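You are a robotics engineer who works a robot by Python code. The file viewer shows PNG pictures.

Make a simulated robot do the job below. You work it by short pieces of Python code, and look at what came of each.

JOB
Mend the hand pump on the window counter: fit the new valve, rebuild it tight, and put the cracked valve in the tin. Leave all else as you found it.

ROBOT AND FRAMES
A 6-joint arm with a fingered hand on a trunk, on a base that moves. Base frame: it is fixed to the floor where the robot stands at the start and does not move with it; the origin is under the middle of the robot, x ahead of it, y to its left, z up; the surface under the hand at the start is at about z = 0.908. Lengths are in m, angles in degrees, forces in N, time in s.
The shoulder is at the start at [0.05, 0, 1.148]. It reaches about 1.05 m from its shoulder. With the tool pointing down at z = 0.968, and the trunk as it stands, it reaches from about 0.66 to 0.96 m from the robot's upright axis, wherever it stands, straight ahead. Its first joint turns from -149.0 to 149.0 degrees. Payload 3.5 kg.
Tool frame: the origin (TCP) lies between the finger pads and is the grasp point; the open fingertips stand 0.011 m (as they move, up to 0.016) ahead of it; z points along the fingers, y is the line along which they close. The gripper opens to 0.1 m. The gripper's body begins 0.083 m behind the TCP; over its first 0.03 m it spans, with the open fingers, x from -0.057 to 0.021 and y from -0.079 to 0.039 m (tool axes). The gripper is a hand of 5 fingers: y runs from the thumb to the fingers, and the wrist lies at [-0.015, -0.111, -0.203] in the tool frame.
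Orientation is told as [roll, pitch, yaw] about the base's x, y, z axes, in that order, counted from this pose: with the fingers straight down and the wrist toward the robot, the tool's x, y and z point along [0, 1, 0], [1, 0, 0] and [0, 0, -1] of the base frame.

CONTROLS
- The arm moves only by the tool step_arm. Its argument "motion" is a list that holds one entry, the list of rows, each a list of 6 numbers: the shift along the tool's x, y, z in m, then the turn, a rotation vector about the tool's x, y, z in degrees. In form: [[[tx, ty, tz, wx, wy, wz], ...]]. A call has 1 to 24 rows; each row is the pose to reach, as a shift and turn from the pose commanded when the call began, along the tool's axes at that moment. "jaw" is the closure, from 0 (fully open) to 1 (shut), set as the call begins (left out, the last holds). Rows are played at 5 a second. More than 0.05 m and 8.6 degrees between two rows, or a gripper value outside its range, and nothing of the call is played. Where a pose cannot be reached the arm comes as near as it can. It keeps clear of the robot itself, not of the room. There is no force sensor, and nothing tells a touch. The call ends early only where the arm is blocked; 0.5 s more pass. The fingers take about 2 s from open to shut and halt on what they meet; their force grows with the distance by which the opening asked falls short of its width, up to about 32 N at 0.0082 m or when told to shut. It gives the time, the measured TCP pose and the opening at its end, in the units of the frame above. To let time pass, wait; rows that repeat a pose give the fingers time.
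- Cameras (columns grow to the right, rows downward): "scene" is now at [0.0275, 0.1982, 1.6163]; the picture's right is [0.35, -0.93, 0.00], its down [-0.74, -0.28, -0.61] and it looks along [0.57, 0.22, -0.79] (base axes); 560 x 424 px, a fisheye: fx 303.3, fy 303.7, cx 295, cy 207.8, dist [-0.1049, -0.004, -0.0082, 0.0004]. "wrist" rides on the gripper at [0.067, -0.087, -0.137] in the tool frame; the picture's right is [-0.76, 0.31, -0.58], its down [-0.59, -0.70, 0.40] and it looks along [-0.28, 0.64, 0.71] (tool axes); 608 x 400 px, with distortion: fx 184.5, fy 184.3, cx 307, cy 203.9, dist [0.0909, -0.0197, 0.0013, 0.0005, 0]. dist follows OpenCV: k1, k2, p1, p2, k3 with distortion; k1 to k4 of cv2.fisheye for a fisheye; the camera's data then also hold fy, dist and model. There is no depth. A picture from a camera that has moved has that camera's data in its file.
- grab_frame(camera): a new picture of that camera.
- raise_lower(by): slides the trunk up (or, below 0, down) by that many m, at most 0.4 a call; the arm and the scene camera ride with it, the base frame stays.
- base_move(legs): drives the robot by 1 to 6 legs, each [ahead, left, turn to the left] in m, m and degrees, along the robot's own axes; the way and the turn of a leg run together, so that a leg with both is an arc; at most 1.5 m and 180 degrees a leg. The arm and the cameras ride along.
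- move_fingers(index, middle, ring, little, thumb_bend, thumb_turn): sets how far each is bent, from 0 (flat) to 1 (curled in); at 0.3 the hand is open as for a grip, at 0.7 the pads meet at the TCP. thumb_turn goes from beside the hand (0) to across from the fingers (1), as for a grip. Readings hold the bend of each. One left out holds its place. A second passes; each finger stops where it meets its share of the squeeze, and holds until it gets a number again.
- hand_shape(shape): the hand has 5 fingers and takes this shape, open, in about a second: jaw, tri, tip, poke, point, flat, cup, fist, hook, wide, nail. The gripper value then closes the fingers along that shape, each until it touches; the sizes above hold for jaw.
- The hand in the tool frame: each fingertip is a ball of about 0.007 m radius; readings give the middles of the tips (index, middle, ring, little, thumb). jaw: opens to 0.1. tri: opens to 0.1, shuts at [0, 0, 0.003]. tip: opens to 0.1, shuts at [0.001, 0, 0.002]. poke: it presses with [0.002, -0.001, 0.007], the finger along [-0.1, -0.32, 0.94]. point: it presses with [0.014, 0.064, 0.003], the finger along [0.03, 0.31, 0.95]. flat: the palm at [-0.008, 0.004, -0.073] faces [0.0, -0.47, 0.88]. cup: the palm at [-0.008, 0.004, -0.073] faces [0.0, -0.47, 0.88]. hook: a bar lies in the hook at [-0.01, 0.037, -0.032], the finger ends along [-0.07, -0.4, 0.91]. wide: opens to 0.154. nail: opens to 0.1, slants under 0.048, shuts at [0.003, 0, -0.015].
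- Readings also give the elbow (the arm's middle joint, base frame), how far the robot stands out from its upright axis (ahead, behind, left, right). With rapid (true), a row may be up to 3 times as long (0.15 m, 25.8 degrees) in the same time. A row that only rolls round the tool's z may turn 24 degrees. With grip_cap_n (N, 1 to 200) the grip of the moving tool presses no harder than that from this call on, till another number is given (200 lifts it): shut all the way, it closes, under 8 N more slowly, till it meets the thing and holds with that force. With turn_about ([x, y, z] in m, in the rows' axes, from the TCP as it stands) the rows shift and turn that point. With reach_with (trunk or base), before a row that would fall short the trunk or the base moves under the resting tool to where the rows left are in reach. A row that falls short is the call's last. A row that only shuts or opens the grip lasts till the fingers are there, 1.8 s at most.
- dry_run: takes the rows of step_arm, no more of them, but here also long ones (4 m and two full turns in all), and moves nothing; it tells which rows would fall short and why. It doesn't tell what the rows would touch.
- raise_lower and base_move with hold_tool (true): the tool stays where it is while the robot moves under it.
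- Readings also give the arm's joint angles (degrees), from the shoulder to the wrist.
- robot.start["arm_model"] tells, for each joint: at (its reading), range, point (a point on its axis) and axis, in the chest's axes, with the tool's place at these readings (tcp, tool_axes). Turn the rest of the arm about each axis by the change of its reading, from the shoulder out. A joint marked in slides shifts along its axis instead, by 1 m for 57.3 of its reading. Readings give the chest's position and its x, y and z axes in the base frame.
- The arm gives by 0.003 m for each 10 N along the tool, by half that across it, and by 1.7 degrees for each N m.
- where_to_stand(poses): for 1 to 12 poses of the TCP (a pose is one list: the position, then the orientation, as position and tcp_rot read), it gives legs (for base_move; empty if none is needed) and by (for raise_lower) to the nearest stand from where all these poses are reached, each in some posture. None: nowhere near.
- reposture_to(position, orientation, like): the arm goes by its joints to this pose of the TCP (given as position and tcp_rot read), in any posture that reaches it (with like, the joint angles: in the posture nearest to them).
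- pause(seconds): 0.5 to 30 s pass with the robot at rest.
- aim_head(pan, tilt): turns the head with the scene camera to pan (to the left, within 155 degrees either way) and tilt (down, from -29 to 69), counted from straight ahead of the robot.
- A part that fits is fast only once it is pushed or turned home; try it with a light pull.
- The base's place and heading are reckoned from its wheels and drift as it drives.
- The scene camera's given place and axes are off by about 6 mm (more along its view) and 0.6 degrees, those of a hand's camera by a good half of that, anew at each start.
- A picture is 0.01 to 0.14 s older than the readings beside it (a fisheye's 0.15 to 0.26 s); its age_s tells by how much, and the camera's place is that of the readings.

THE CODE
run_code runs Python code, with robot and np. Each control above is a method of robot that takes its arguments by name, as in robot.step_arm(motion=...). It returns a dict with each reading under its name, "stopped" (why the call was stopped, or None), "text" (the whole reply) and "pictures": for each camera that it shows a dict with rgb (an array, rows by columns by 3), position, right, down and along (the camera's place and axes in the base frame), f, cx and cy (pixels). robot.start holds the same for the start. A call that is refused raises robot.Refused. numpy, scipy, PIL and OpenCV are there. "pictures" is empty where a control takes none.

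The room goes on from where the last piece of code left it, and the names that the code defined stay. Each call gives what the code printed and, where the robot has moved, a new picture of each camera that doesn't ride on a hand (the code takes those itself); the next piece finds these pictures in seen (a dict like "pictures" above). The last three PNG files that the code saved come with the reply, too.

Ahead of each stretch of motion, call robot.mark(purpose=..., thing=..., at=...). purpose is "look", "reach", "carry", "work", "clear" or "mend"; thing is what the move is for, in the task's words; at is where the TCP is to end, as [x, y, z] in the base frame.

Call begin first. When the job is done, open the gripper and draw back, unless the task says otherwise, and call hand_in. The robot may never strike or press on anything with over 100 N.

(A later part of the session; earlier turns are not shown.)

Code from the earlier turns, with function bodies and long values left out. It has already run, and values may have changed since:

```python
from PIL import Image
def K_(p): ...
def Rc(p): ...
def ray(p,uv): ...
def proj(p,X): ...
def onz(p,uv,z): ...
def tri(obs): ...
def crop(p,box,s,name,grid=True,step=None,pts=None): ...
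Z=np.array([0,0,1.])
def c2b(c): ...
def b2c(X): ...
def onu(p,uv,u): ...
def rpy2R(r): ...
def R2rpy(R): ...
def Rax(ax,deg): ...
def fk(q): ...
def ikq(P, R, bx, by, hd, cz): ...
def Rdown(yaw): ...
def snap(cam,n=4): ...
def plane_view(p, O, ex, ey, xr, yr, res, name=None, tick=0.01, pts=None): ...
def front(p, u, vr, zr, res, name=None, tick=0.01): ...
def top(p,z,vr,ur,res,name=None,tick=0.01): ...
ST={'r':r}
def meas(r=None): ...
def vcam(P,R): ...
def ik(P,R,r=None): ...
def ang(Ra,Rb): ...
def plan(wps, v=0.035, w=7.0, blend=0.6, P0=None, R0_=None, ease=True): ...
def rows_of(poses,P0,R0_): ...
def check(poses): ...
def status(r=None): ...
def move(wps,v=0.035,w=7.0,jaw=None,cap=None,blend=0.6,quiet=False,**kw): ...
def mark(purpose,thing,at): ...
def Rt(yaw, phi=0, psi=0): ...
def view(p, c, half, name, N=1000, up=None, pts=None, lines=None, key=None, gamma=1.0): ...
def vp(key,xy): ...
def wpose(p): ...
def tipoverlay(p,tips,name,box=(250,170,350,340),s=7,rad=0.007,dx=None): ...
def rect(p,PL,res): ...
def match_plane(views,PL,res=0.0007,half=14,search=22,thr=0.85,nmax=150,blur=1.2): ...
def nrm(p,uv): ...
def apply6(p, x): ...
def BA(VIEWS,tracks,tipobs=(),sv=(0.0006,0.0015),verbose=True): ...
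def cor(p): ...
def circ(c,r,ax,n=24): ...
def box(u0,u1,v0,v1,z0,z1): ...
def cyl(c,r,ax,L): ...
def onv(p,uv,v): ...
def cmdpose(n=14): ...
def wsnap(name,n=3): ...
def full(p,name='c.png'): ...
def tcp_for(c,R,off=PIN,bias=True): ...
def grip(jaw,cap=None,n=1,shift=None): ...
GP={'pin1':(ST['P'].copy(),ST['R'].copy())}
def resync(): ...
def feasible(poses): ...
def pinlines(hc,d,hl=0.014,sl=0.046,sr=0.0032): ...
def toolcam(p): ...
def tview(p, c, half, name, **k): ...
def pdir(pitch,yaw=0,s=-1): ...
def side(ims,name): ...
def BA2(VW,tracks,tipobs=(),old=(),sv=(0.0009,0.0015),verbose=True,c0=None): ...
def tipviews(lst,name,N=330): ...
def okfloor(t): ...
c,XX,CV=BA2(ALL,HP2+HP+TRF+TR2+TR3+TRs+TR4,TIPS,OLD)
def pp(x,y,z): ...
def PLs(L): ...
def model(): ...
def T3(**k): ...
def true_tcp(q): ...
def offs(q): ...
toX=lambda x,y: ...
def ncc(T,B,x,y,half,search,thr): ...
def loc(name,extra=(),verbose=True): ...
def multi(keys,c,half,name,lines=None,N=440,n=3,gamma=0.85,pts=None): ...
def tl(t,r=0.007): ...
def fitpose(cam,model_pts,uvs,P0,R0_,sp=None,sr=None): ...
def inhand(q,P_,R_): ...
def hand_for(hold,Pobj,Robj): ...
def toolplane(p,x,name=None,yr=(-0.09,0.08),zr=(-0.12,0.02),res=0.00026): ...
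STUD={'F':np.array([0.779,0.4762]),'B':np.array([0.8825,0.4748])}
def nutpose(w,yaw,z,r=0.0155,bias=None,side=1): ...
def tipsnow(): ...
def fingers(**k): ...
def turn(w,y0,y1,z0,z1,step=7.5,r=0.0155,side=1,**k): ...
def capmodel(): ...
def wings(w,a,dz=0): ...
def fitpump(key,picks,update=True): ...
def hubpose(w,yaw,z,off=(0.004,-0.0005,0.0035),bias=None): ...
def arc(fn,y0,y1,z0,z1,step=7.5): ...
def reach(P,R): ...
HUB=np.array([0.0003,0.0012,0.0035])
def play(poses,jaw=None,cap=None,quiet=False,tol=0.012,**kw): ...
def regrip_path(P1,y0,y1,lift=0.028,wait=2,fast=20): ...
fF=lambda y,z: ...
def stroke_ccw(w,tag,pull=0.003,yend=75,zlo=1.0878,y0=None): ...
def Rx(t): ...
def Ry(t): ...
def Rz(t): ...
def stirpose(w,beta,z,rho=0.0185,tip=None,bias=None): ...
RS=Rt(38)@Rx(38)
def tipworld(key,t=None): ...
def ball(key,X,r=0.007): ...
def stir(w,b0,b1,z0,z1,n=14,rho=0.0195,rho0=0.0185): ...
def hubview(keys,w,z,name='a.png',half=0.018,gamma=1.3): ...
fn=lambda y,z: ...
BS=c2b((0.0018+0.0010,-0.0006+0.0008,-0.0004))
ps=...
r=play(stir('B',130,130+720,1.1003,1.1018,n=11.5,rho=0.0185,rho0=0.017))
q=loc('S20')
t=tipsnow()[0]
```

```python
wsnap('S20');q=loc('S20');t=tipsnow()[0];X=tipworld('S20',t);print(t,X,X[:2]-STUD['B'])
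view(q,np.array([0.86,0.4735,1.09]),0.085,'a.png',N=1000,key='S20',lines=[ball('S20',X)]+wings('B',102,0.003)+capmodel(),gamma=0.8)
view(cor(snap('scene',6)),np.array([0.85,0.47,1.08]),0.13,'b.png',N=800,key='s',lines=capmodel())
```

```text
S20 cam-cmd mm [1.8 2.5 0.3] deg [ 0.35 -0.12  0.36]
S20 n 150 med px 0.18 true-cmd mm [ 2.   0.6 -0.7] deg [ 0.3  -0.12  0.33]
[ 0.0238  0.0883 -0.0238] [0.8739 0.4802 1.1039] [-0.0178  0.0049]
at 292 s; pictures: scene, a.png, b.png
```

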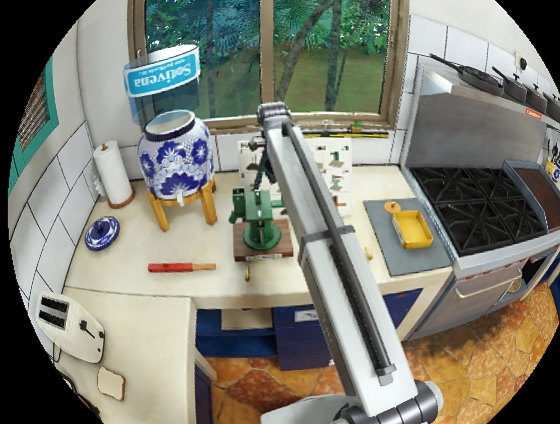

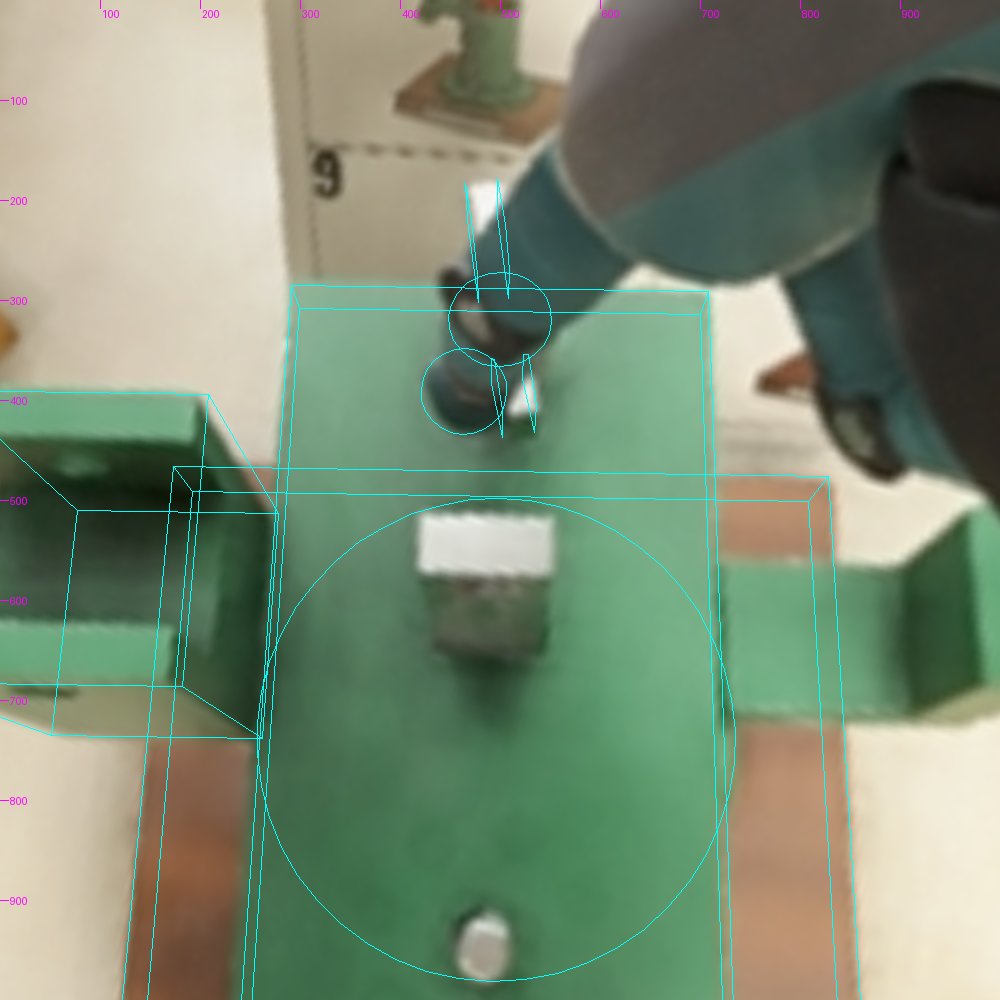

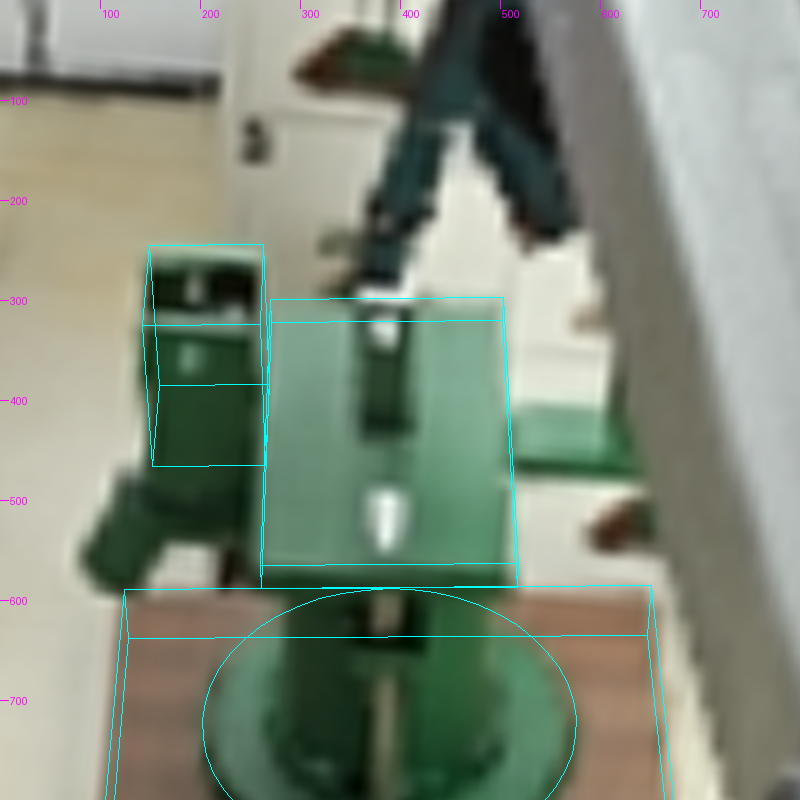

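```python
BS=c2b((0.0022,-0.0002,-0.0004))
ps=[stirpose('B',b_,z_,r_,bias=BS) for b_,z_,r_ in [(95,1.102,0.018),(60,1.101,0.018),(45,1.0975,0.018)]]
r=play(ps+stir('B',45,130+360,1.0975,1.0985,n=12,rho=0.0192,rho0=0.018));print(r['fingertips'][0],r['bend'])
snap('wrist',1);wsnap('S21');q=loc('S21');t=tipsnow()[0];X=tipworld('S21',t);print(X,X[:2]-STUD['B'])
hubview(['S19','S21'],'B',1.096,half=0.028)
```

```text
t 296.1 tcp(c) [0.8208 0.408  1.1357] err mm [ 0.5 -0.2 -0.6] rot err [ 0.1 -0.2  0. ] gap 0.117 stop None q [-11.1, 102.2, 0.0, 15.5, -0.4, -103.0, -27.7] chestz 1.2052
[0.0255, 0.0869, -0.0238] [0.04, 1.0, 0.94, 0.96, 0.4, 1.0]
S21 cam-cmd mm [ 3.1  1.3 -0.8] deg [ 0.23 -0.11 -0.03]
S21 n 154 med px 0.19 true-cmd mm [ 2.1  0.3 -0.9] deg [ 0.1  -0.11  0.01]
[0.8733 0.4798 1.1003] [-0.0184  0.0045]
at 296 s; pictures: scene, a.png
```

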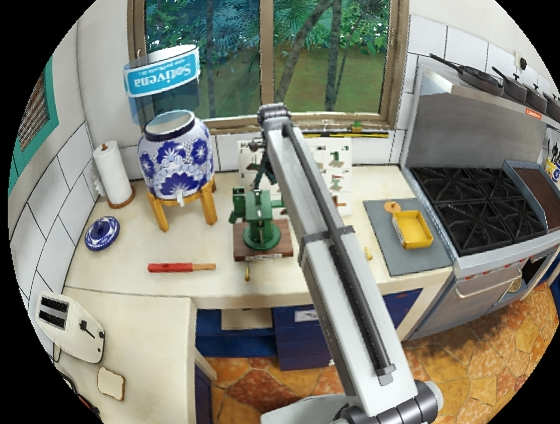

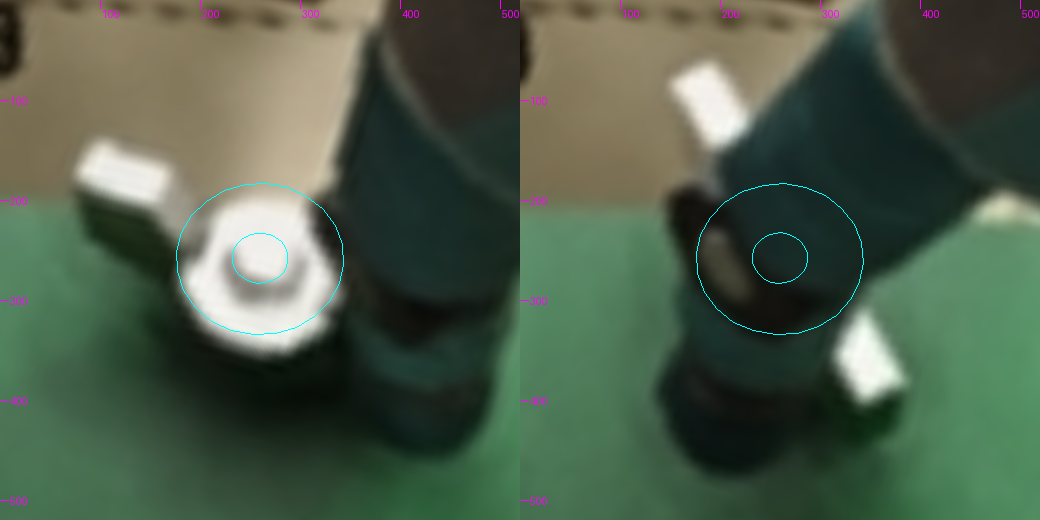

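```python
r=play(stir('B',130,130+405,1.0985,1.0995,n=12,rho=0.0195,rho0=0.018));print(r['fingertips'][0],r['bend'])
snap('wrist',1);wsnap('S22');q=loc('S22');t=tipsnow()[0];X=tipworld('S22',t);print(X,X[:2]-STUD['B'])
hubview(['S19','S22'],'B',1.096,half=0.028)
```

```text
t 299.9 tcp(c) [0.8326 0.4013 1.1368] err mm [ 0.1 -0.6 -0.5] rot err [ 0.1 -0.2  0. ] gap 0.1171 stop None q [-10.5, 102.2, 0.0, 16.0, -0.4, -103.0, -28.4] chestz 1.2052
[0.0325, 0.0857, -0.0239] [0.04, 1.0, 0.94, 0.96, 0.4, 1.0]
S22 cam-cmd mm [ 1.5  1.  -0. ] deg [ 0.15 -0.18  0.11]
S22 n 151 med px 0.18 true-cmd mm [ 0.4 -0.1 -0.7] deg [ 0.12 -0.14  0.06]
[0.8783 0.4773 1.1036] [-0.0134  0.002 ]
at 300 s; pictures: scene, a.png
```

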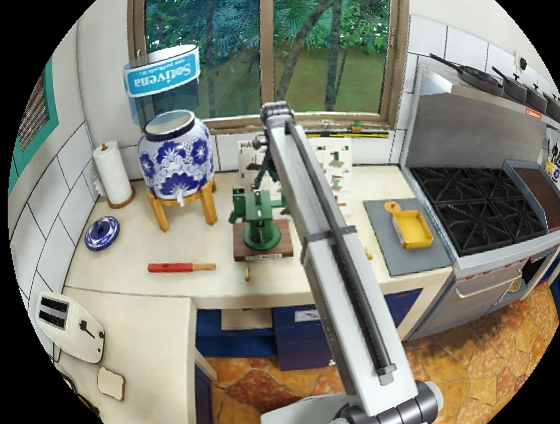

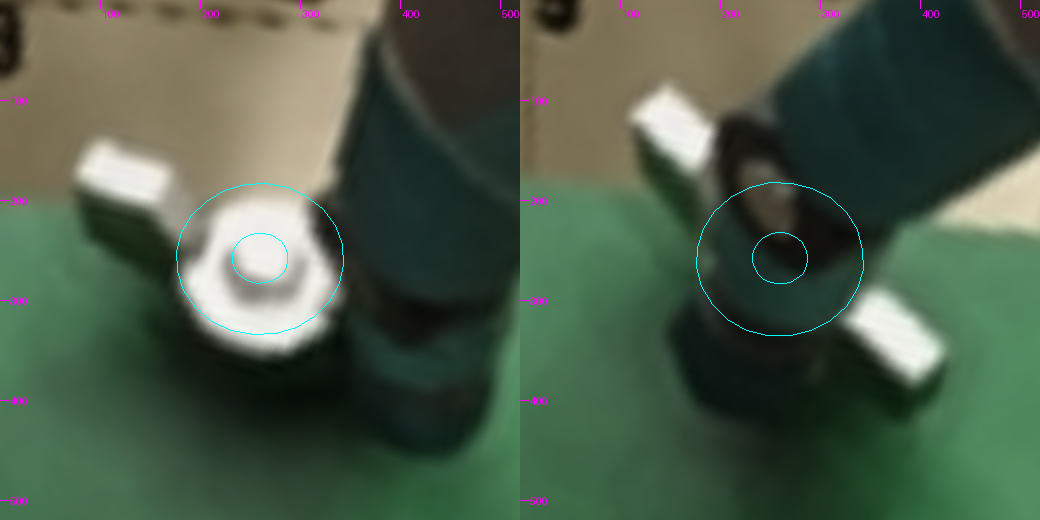

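```python
mark('mend','back wing nut: free the stuck fingertip',stirpose('B',135,1.122,0.02,bias=BS)[0])
ps=[stirpose('B',b_,z_,r_,bias=BS) for b_,z_,r_ in [(150,1.102,0.017),(125,1.108,0.017),(120,1.116,0.019),(135,1.121,0.022),(140,1.122,0.024)]]
r=play(ps);print(r['fingertips'][0],r['bend'])
snap('wrist',1);wsnap('S23',6);q=loc('S23');t=tipsnow()[0];X=tipworld('S23',t);print(X,X[:2]-STUD['B'])
hubview(['S17','S18','S19','S23'],'B',1.096,half=0.022)
```

```text
t 301.2 tcp(c) [0.8192 0.4004 1.1603] err mm [ 0.6 -0.9  0.5] rot err [ 0.1 -0.2  0. ] gap 0.1171 stop None q [-10.5, 104.1, 0.0, 15.6, -0.4, -104.9, -28.3] chestz 1.2052
[0.0325, 0.0857, -0.0239] [0.04, 1.0, 0.94, 0.96, 0.4, 1.0]
S23 cam-cmd mm [ 1.8 -0.7  0.7] deg [ 0.19 -0.16  0.04]
S23 n 148 med px 0.16 true-cmd mm [ 1.4 -1.   0.3] deg [ 0.15 -0.15  0.01]
[0.8658 0.4765 1.1266] [-0.0259  0.0012]
at 301 s; pictures: scene, a.png
```

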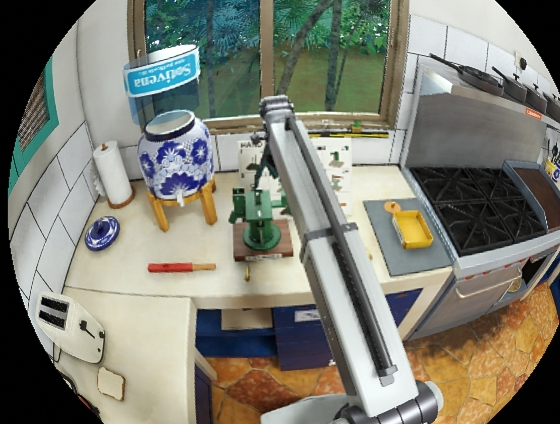

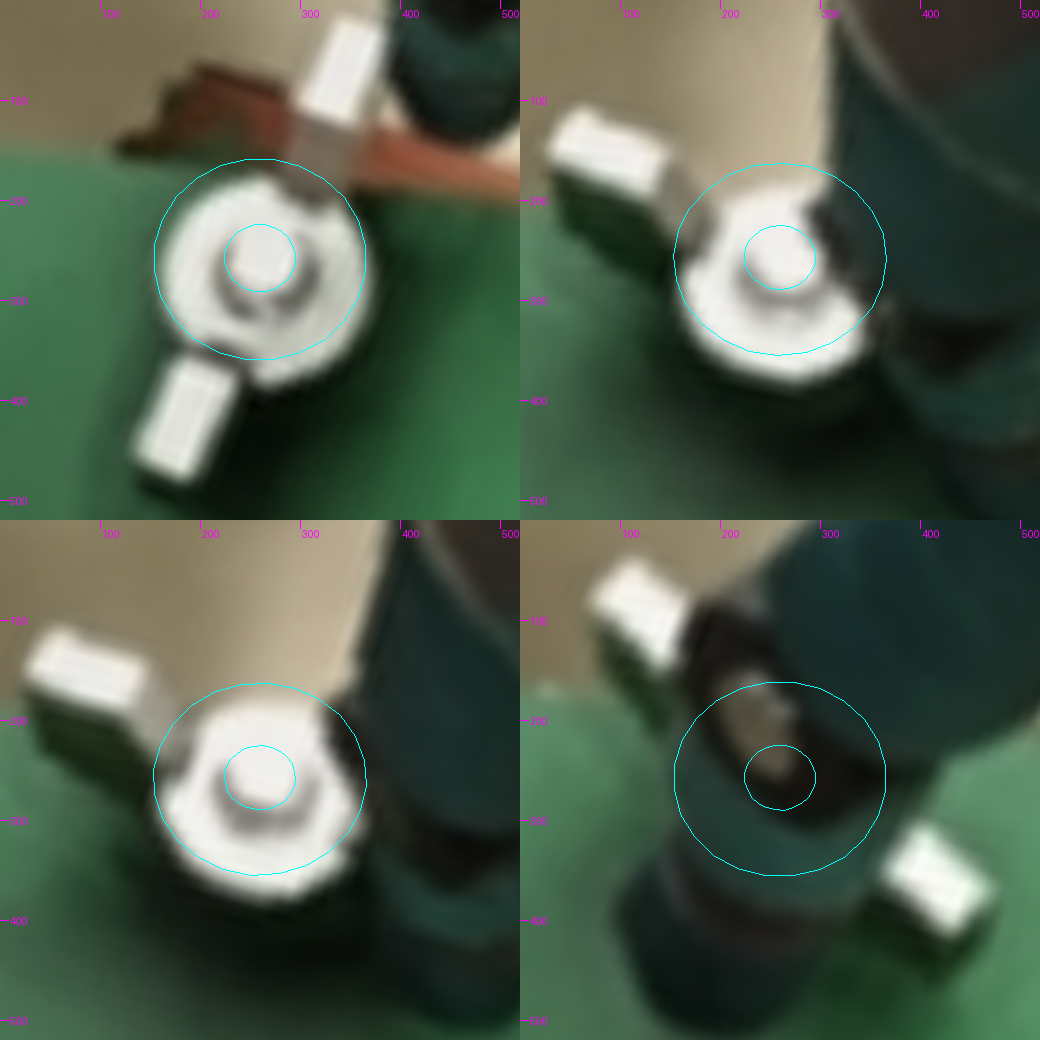

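```python
def wingfit(key,a,b,w):
    A=vp(key,a);B=vp(key,b);best=None
    for z in np.arange(1.095,1.115,0.0001):
        Xa=b2c(onz(A[0],A[1],z));Xb=b2c(onz(B[0],B[1],z));m=(Xa+Xb)/2;e=np.linalg.norm(m[:2]-STUD[w])
        if best is None or e<best[0]: best=(e,z,m,np.degrees(np.arctan2(-(Xa-Xb)[0],(Xa-Xb)[1]))%180,np.linalg.norm(Xa-Xb)/2)
    print(key,'err %.4f wing top z %.4f'%best[:2],'angle %.1f r %.4f'%best[3:]);return best
wingfit('S17',(341,72),(186,418),'B');wingfit('S23',(120,92),(418,360),'B')
p=CV['S23'];view(p,np.array([0.86,0.4735,1.09]),0.085,'a.png',N=1000,key='S23b',lines=wings('B',135,0.004)+capmodel(),gamma=0.8)
```

```text
S17 err 0.0004 wing top z 1.1009 angle 74.8 r 0.0165
S23 err 0.0005 wing top z 1.1035 angle 143.2 r 0.0172
at 301 s; pictures: a.png
```

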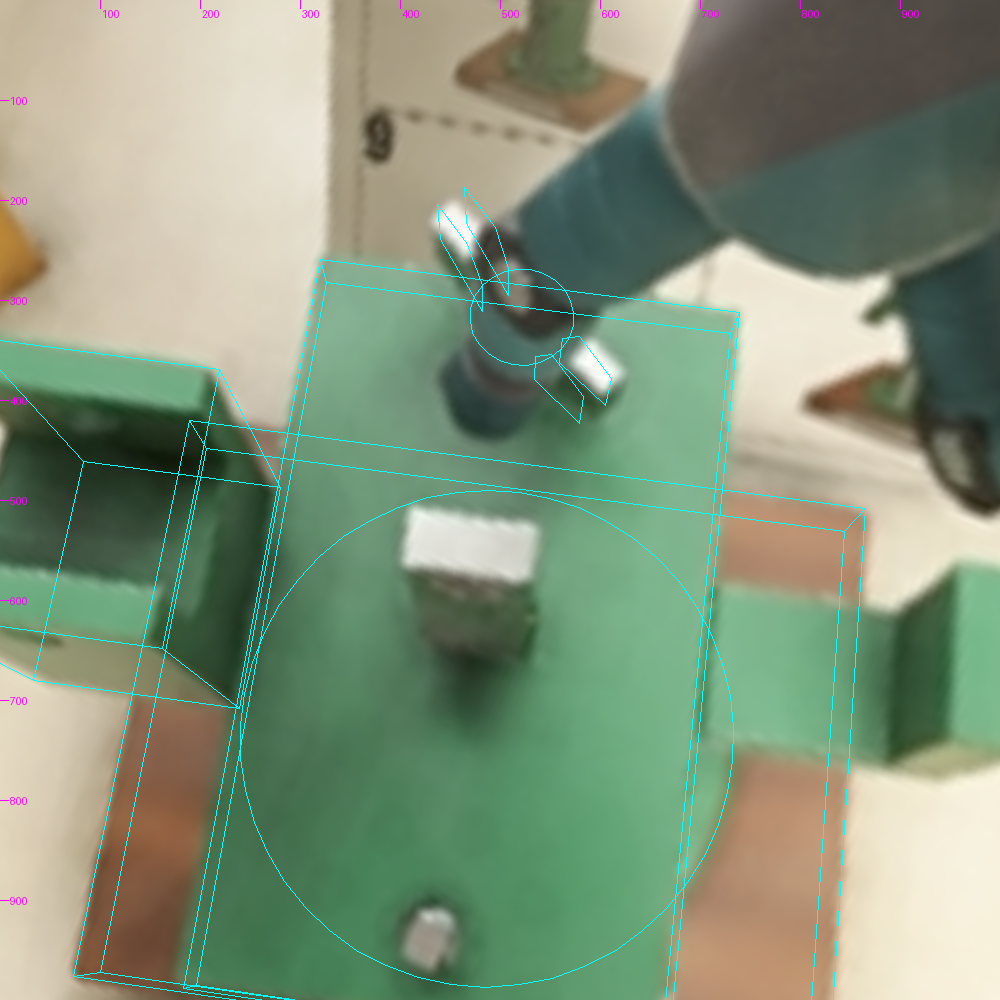

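```python
r=robot.hand_shape(shape='point');ST['r']=r;print(r['clock'],r['bend'],r['fingertips'])
snap('wrist',1);wsnap('S24',6);q=loc('S24');T_=tipsnow();print(T_)
Image.fromarray(q['rgb']).resize((1216,800),Image.BICUBIC).save('a.png')
hubview(['S19','S24'],'B',1.096,half=0.024,name='b.png')
```

```text
302.8 [0.23, 0.98, 0.98, 0.95, 0.93, 0.58] [[0.0131, 0.066, -0.0048], [-0.011, -0.0196, -0.0423], [-0.0243, -0.0211, -0.0483], [-0.0352, -0.0167, -0.0461], [0.0193, 0.0333, -0.0248]]
S24 cam-cmd mm [ 1.7 -0.5  0.6] deg [ 0.14 -0.15  0.07]
S24 n 158 med px 0.16 true-cmd mm [ 1.3 -0.9  0.2] deg [ 0.11 -0.12  0.05]
[[ 0.0139  0.066  -0.0048]
 [-0.0104 -0.0185 -0.0416]
 [-0.0245 -0.0203 -0.0478]
 [-0.0356 -0.0166 -0.0456]
 [ 0.0192  0.0333 -0.025 ]]
at 303 s; pictures: scene, a.png, b.png
```

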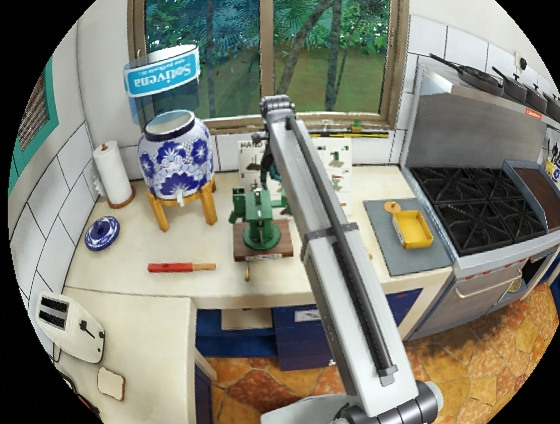

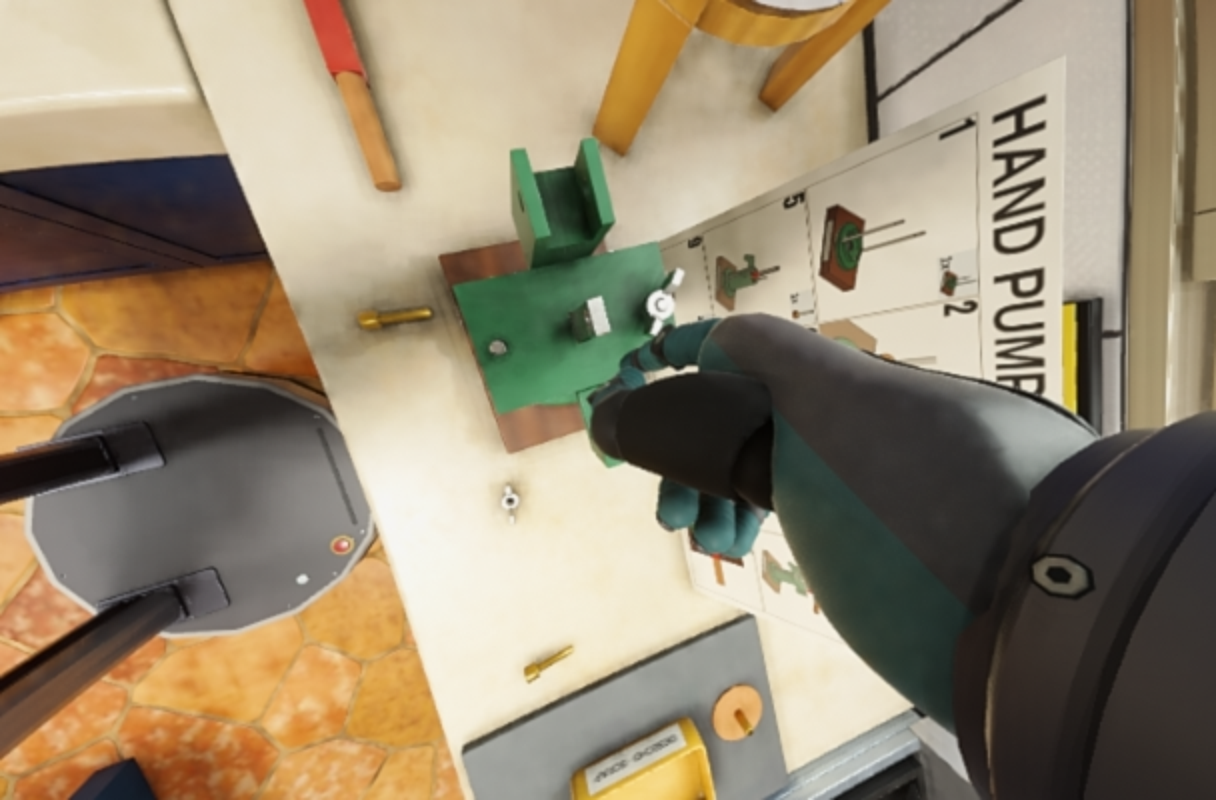

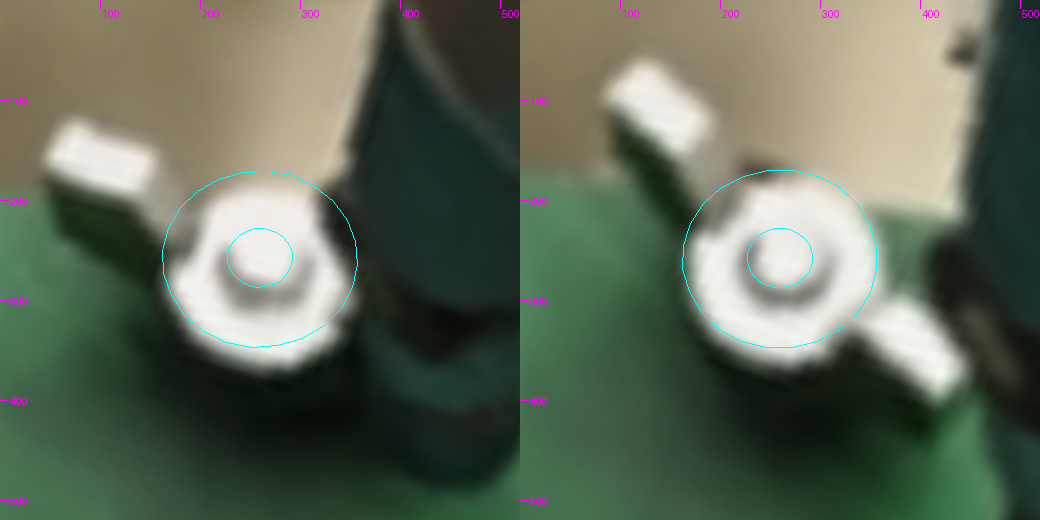

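```python
wingfit('S24',(137,110),(392,347),'B')
fingers(index=0.08,thumb_bend=0.4,thumb_turn=1.0)
TIP=np.array([0.014,0.0845,-0.018]);BS=c2b((0.0016,-0.0004,-0.0002))
Ph,_=stirpose('B',70,1.117,0.018,bias=BS)
mark('reach','back wing nut, to spin it with one finger',Ph)
r=move([(Ph,RS)],v=0.006);print(r['bend'])
snap('wrist',1);wsnap('S25');q=loc('S25');T_=tipsnow();print(T_,tipworld('S25',T_[0]))
```

```text
S24 err 0.0002 wing top z 1.1035 angle 142.2 r 0.0163
t 303.8 gap 0.1116 tips [[0.0103, 0.0838, -0.018], [-0.011, -0.0191, -0.0453], [-0.0225, -0.0214, -0.0495], [-0.0356, -0.0187, -0.0501], [0.0014, -0.041, 0.0039]] bend [0.08, 1.0, 1.0, 0.97, 0.39, 0.96] None
t 305.2 tcp(c) [0.8215 0.4238 1.1559] err mm [0.9 0.8 0.9] rot err [ 0.1 -0.2  0.1] gap 0.1166 stop None q [-12.3, 103.6, 0.0, 15.9, -0.4, -104.4, -26.6] chestz 1.2052
[0.08, 1.0, 1.0, 0.97, 0.39, 0.98]
S25 cam-cmd mm [2.  1.  0.8] deg [ 0.14 -0.    0.08]
S25 n 133 med px 0.16 true-cmd mm [1.7 0.3 0.3] deg [0.09 0.   0.05]
[[ 0.0097  0.0851 -0.0182]
 [-0.0099 -0.0188 -0.0449]
 [-0.0229 -0.0221 -0.0499]
 [-0.0351 -0.0175 -0.0497]
 [ 0.0001 -0.0458  0.0028]] [0.8779 0.4792 1.1174]
at 305 s; pictures: scene
```

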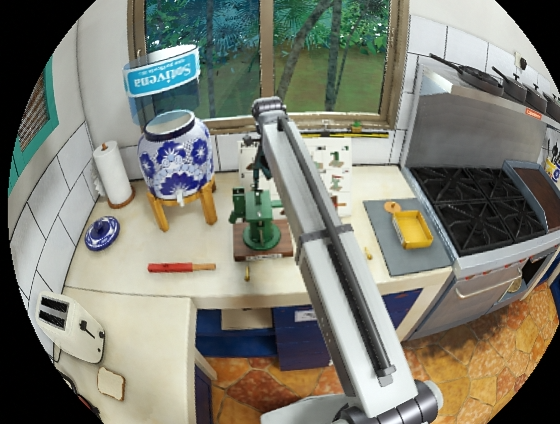

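```python
TIP=T_[0].copy()
ps=plan([stirpose('B',70,1.0985,0.0185,bias=BS)],v=0.008)
mark('work','spin the back wing nut off with one finger',ps[-1][0])
r=play(ps+stir('B',70,138+360,1.0985,1.0995,n=12,rho=0.020));print(r['fingertips'][0],r['bend'])
snap('wrist',1);wsnap('S26');q=loc('S26');t=tipsnow()[0];X=tipworld('S26',t);print(t-TIP,X,X[:2]-STUD['B'])
hubview(['S24','S26'],'B',1.096,half=0.024)
```

```text
t 309.5 tcp(c) [0.8198 0.4068 1.1388] err mm [-2.3  0.7  1. ] rot err [ 0.3 -0.   0.3] gap 0.1212 stop None q [-10.8, 102.4, 0.0, 15.5, -0.1, -103.2, -28.4] chestz 1.2052
[0.0132, 0.0885, -0.021] [0.04, 1.0, 1.0, 0.97, 0.39, 0.98]
S26 cam-cmd mm [-0.8  1.2  0.2] deg [0.48 0.08 0.53]
S26 n 154 med px 0.19 true-cmd mm [-0.3  0.1  0.3] deg [0.38 0.02 0.48]
[ 0.0036  0.0033 -0.003 ] [0.8781 0.4683 1.1007] [-0.0136 -0.007 ]
at 310 s; pictures: scene, a.png
```

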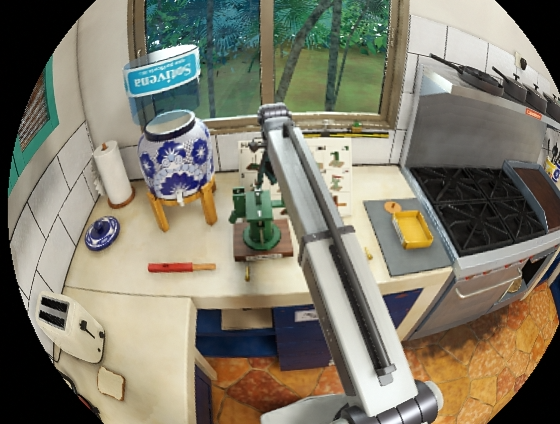

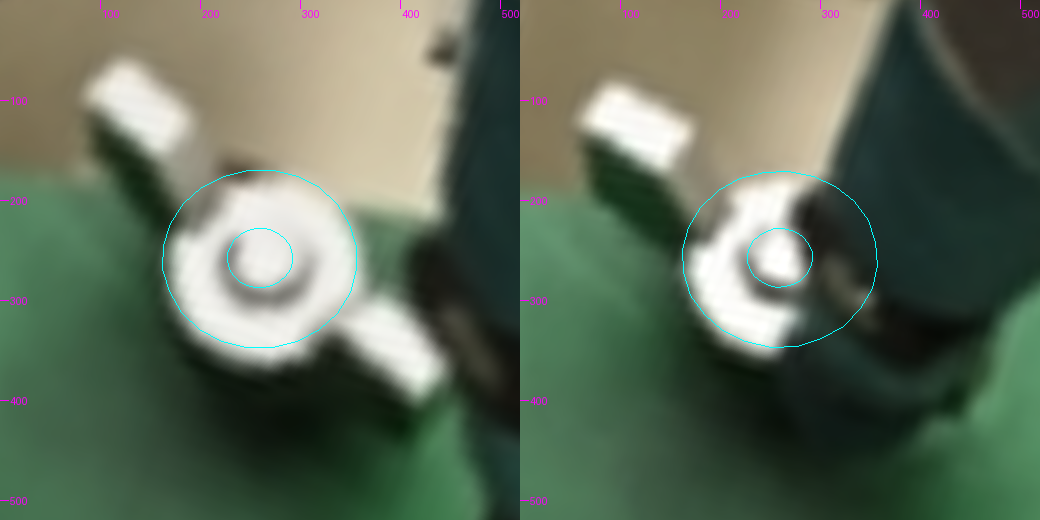

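```python
z=1.0992
for k in ('S27','S28'):
    TIP=tipsnow()[0]
    r=play(stir('B',122 if k=='S27' else 138,138+360,z,z+0.0009,n=12,rho=0.020));z+=0.0009
    snap('wrist',1);wsnap(k);q=loc(k);t=tipsnow()[0];X=tipworld(k,t);print(t,t-TIP,X,X[:2]-STUD['B'])
    if np.linalg.norm(t-TIP)>0.008: break
hubview(['S24','S26']+[k for k in ('S27','S28') if k in CV],'B',1.096,half=0.024)
```

```text
t 312.7 tcp(c) [0.8204 0.3995 1.1372] err mm [-0.3 -1.  -0.8] rot err [ 0.  -0.  -0.1] gap 0.1178 stop None q [-10.4, 102.4, 0.0, 15.4, -0.4, -103.2, -28.4] chestz 1.2052
S27 cam-cmd mm [ 1.5 -0.6  0.5] deg [ 0.21 -0.08  0.07]
S27 n 162 med px 0.21 true-cmd mm [ 1.4 -1.4  0.2] deg [ 0.16 -0.09  0.01]
[ 0.0076  0.0857 -0.0187] [-0.0057 -0.0027  0.0025] [0.8798 0.454  1.1004] [-0.0119 -0.0213]
t 315.7 tcp(c) [0.8211 0.4064 1.1402] err mm [ 1.  -0.9  1. ] rot err [ 0.  -0.  -0.1] gap 0.1172 stop None q [-11.0, 102.5, 0.0, 15.4, -0.4, -103.4, -27.9] chestz 1.2052
S28 cam-cmd mm [2.2 0.2 0.6] deg [ 0.24 -0.06  0.05]
S28 n 151 med px 0.17 true-cmd mm [ 1.3 -0.6  0.4] deg [ 0.14 -0.05  0.04]
[ 0.0078  0.0848 -0.019 ] [ 0.0002 -0.0009 -0.0003] [0.8785 0.4613 1.1025] [-0.0132 -0.014 ]
at 316 s; pictures: scene, a.png
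```

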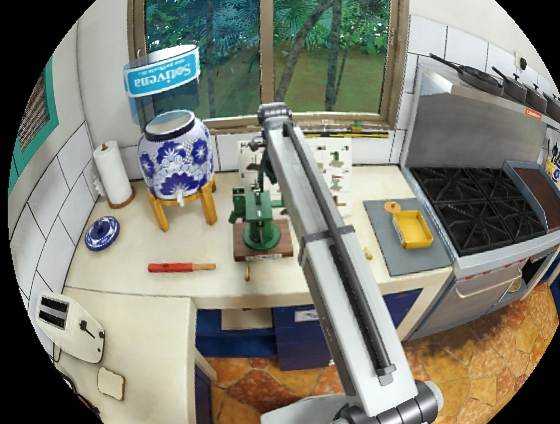

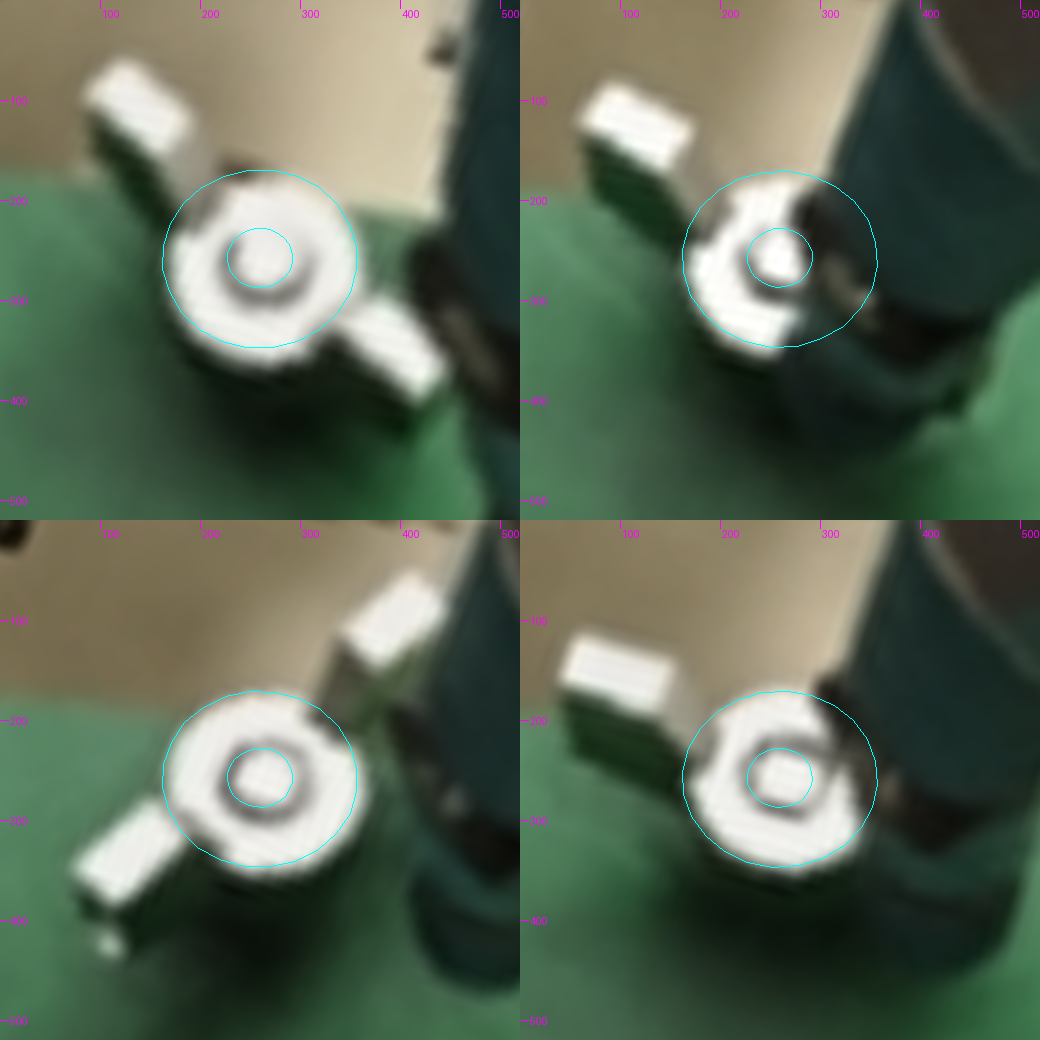

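```python
wsnap('S28',8);loc('S28')
ims=[view(CV[k],np.r_[STUD[w],1.0965],0.013,None,N=350,key=k,gamma=1.6,pts=[np.r_[STUD[w],1.0965]]) for k,w in (('S5','F'),('S6','F'),('S7','F'),('S26','B'),('S27','B'),('S28','B'))]
o=Image.new('RGB',(1050,700))
for i,im in enumerate(ims): o.paste(im,(350*(i%3),350*(i//3)))
o.save('a.png')
```

```text
S28 cam-cmd mm [2.2 0.2 0.6] deg [ 0.24 -0.06  0.05]
S28 n 151 med px 0.17 true-cmd mm [ 1.3 -0.6  0.4] deg [ 0.14 -0.05  0.05]
at 316 s; pictures: a.png
```

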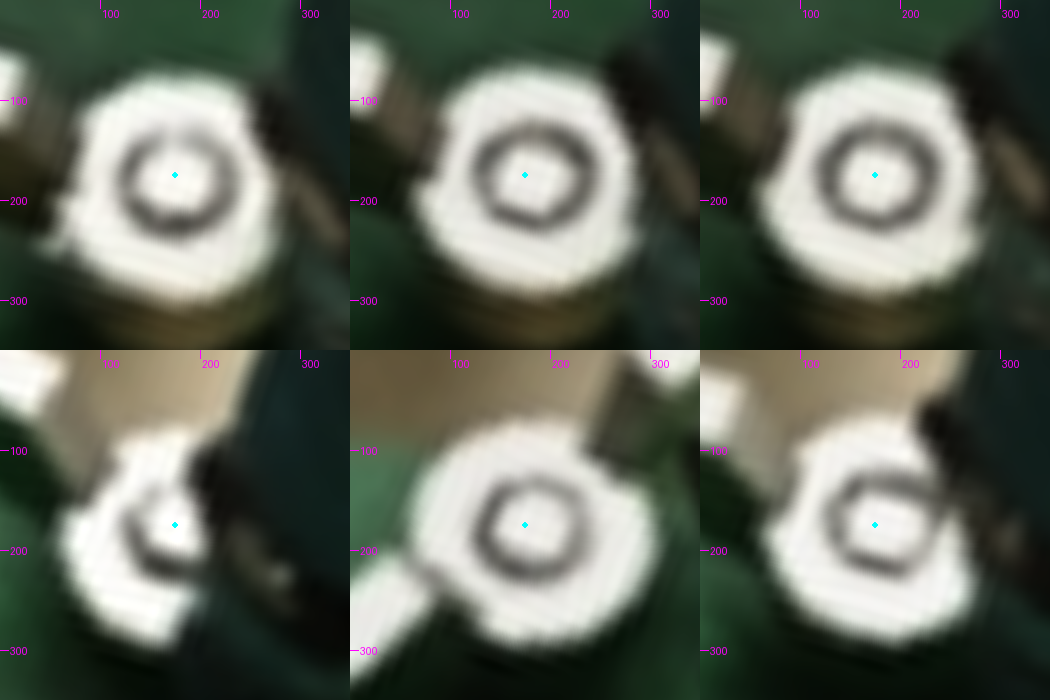

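```python
TIP=tipsnow()[0]
ps=stir('B',138,210,1.101,1.101,n=24,rho=0.0187)
Pg,Rg=hubpose('B',58,1.0950,HUB)
Pe=ps[-1][0]
play(ps,quiet=True)
mark('reach','back wing nut, to lift it off',Pg)
ps=plan([(Pe+Z*0.02,RS,0.012),(Pg+Z*0.058+c2b((-0.012,-0.014,0)),Rt(52)@Rx(6),0.022)],w=6)
play(ps,quiet=True)
r=robot.hand_shape(shape='tri');ST['r']=r
r=move([(Pg+Z*0.046,Rg,0.004),(Pg+Z*0.024,Rg,0.006)],jaw=0.73,cap=200);print(r['bend'])
wsnap('S29');loc('S29');T_=tipsnow();print(T_)
view(CV['S29'],np.r_[STUD['B'],1.105],0.045,'a.png',N=800,key='S29',lines=[ball('S29',tipworld('S29',t)) for t in T_[[0,1,4]]]+wings('B',60,0.0045))
```

```text
t 322.9 tcp(c) [0.8897 0.4752 1.1207] err mm [-0.8  0.8 -0.4] rot err [-0.1 -0.1 -0.3] gap 0.0277 stop None q [-7.7, 99.4, 0.0, 13.7, 28.7, -75.9, -52.1] chestz 1.2052
[0.6, 0.59, 0.94, 0.96, 0.59, 1.0]
S29 cam-cmd mm [ 0.3  1.  -1.1] deg [-0.13 -0.01 -0.18]
S29 n 96 med px 0.14 true-cmd mm [ 0.7  0.8 -0.4] deg [-0.15 -0.01 -0.13]
[[ 0.0083  0.0205  0.0041]
 [-0.0094  0.02    0.0041]
 [-0.024  -0.0165 -0.0409]
 [-0.0332 -0.0162 -0.0489]
 [-0.0006 -0.0216  0.0031]]
at 323 s; pictures: scene, a.png
```

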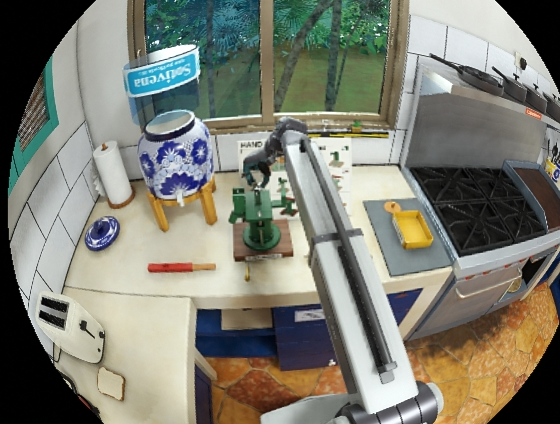

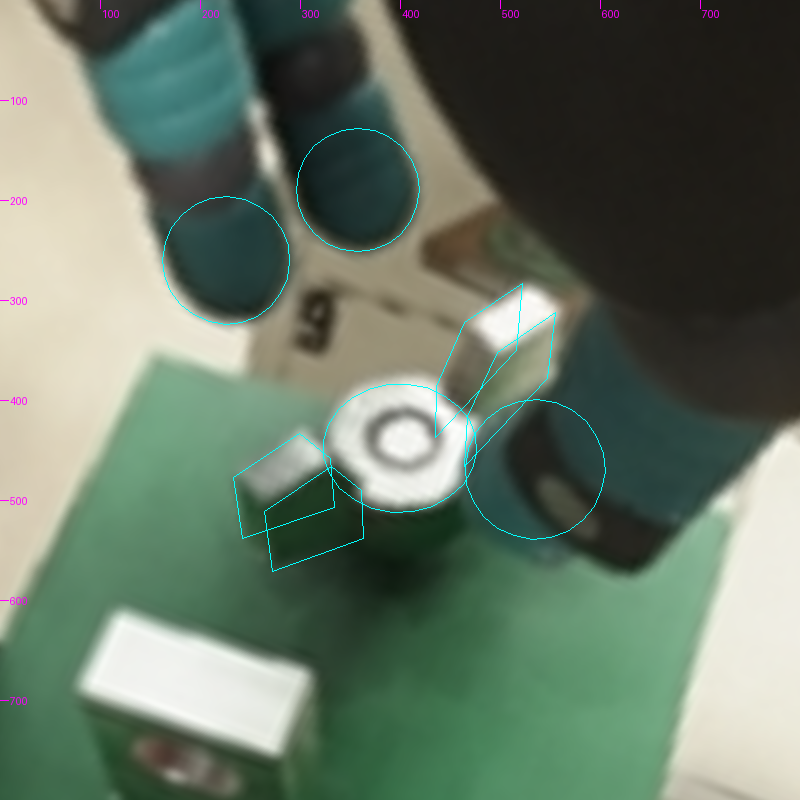

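```python
HUB2=(0.0,-0.0004,0.0035)
Pg,Rg=hubpose('B',59,1.0950,HUB2,c2b((0.0007,0.0005,0.0002)))
move([(Pg,Rg)],v=0.009,quiet=True)
grip(1.0,10)
wsnap('S30');loc('S30')
GP['nutB_on']=(ST['P'].copy(),ST['R'].copy())
mark('carry','back wing nut, off the stud',Pg+Z*0.02)
r=play([(Pg+Z*d,Rg) for d in (0.002,0.0045,0.007)]);print(r['fingertips'])
wsnap('S31');loc('S31')
multi(['S30','S31'],np.r_[STUD['B'],1.097],0.03,'a.png',N=520,n=2,lines=wings('B',60,0.0055)[-1:])
```

```text
t 325.3 tcp(c) [0.8915 0.475  1.0992] err mm [ 0.3 -0.1  0.9] rot err [-0.1 -0.1  0.1] gap 0.0122 stop None q [-7.5, 97.7, 0.0, 13.7, 29.6, -75.0, -54.3] chestz 1.2052
tips [[0.0085, 0.0136, 0.0026], [-0.0086, 0.0111, 0.004], [-0.0237, -0.0172, -0.0412], [-0.0328, -0.0157, -0.049], [0.0002, -0.016, 0.0022]] bend [0.66, 0.67, 0.94, 0.96, 0.65, 1.0]
S30 cam-cmd mm [1.5 0.5 0.3] deg [ 0.12 -0.08  0.17]
S30 n 105 med px 0.19 true-cmd mm [0.8 0.3 1.2] deg [ 0.   -0.12  0.28]
t 326.4 tcp(c) [0.892  0.4738 1.1045] err mm [ 0.8 -1.3 -0.8] rot err [0.  0.  0.1] gap 0.0112 stop None q [-7.5, 98.1, 0.0, 13.8, 29.6, -75.4, -54.1] chestz 1.2052
[[0.0075, 0.0123, 0.0031], [-0.0095, 0.0089, 0.0038], [-0.0229, -0.0193, -0.053], [-0.0324, -0.0172, -0.0613], [0.0004, -0.0142, 0.0035]]
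S31 cam-cmd mm [0.9 0.8 0.6] deg [ 0.14 -0.1   0.21]
S31 n 108 med px 0.27 true-cmd mm [0.2 0.1 0.3] deg [-0.01 -0.19  0.33]
at 326 s; pictures: scene, a.png
```

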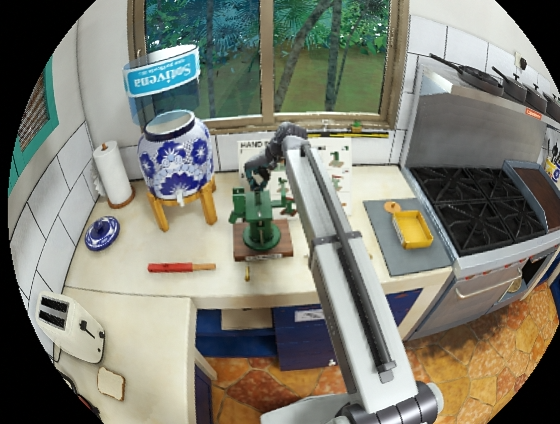

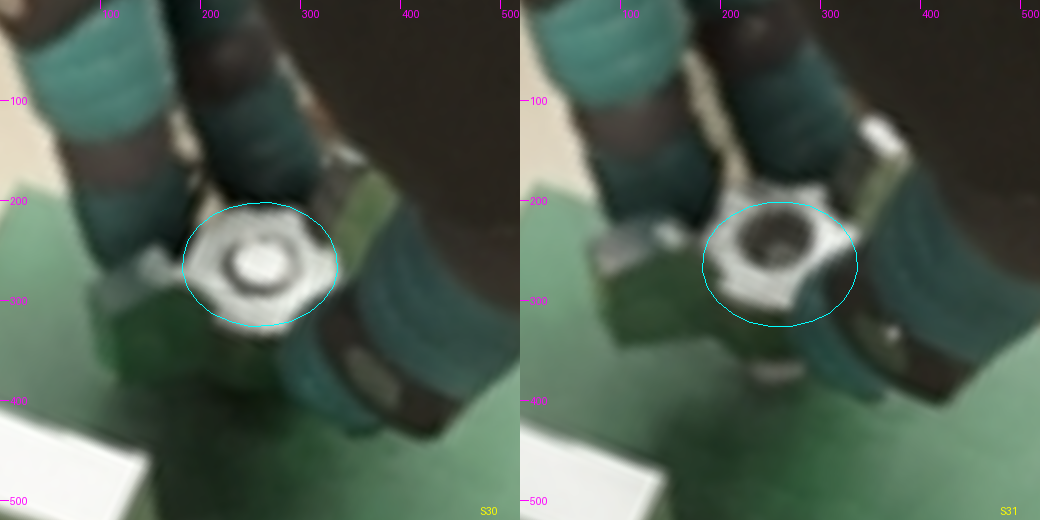

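```python
NUTB=np.array([0.750,0.245])
Pd=c2b((*NUTB,0.9175))-c2b((0.0005,-0.001,0.0005))
mark('carry','back wing nut, to the counter',Pd)
ps=plan([(ST['P']+Z*0.02,Rg,0.01),(c2b((0.885,0.41,1.135)),Rg,0.03),(c2b((0.85,0.30,1.11)),Rg,0.04),(Pd+Z*0.05,Rg,0.04),(Pd+Z*0.02,Rg,0.025),(Pd+Z*0.006,Rg,0.01)])
print(check(ps));r=play(ps);print(r['fingertips'])
q=wsnap('S32');q=loc('S32')
P_,R_=true_tcp(q);c=b2c(P_+R_@np.array([0,0,0.004]));print(b2c(P_))
view(q,c,0.04,'a.png',N=800,key='S32',lines=[circ(b2c(P_+R_@np.array([0,-0.001,z])),0.0083,(0,0,1)) for z in (0.002,0.014)])
```

```text
rows 16; pan -7..14 lift 82..101 slide 6.1..13.9 r4 29..37 pitch -83..-74 r6 -81..-53
t 330.0 tcp(c) [0.7502 0.2458 0.9224] err mm [ 0.7 -0.2 -0.6] rot err [0.  0.  0.1] gap 0.0113 stop None q [13.6, 82.1, 0.0, 6.4, 37.1, -73.8, -81.5] chestz 1.2052
[[0.0089, 0.0113, 0.003], [-0.0079, 0.0082, 0.0036], [-0.0225, -0.0204, -0.0551], [-0.0318, -0.0172, -0.0629], [0.0004, -0.0142, 0.0035]]
S32 cam-cmd mm [2.  0.3 0.7] deg [ 0.22 -0.16  0.28]
S32 n 248 med px 0.14 true-cmd mm [ 1.8 -0.5  0.2] deg [ 0.15 -0.15  0.26]
[0.7513 0.2455 0.9232]
at 330 s; pictures: scene, a.png
```

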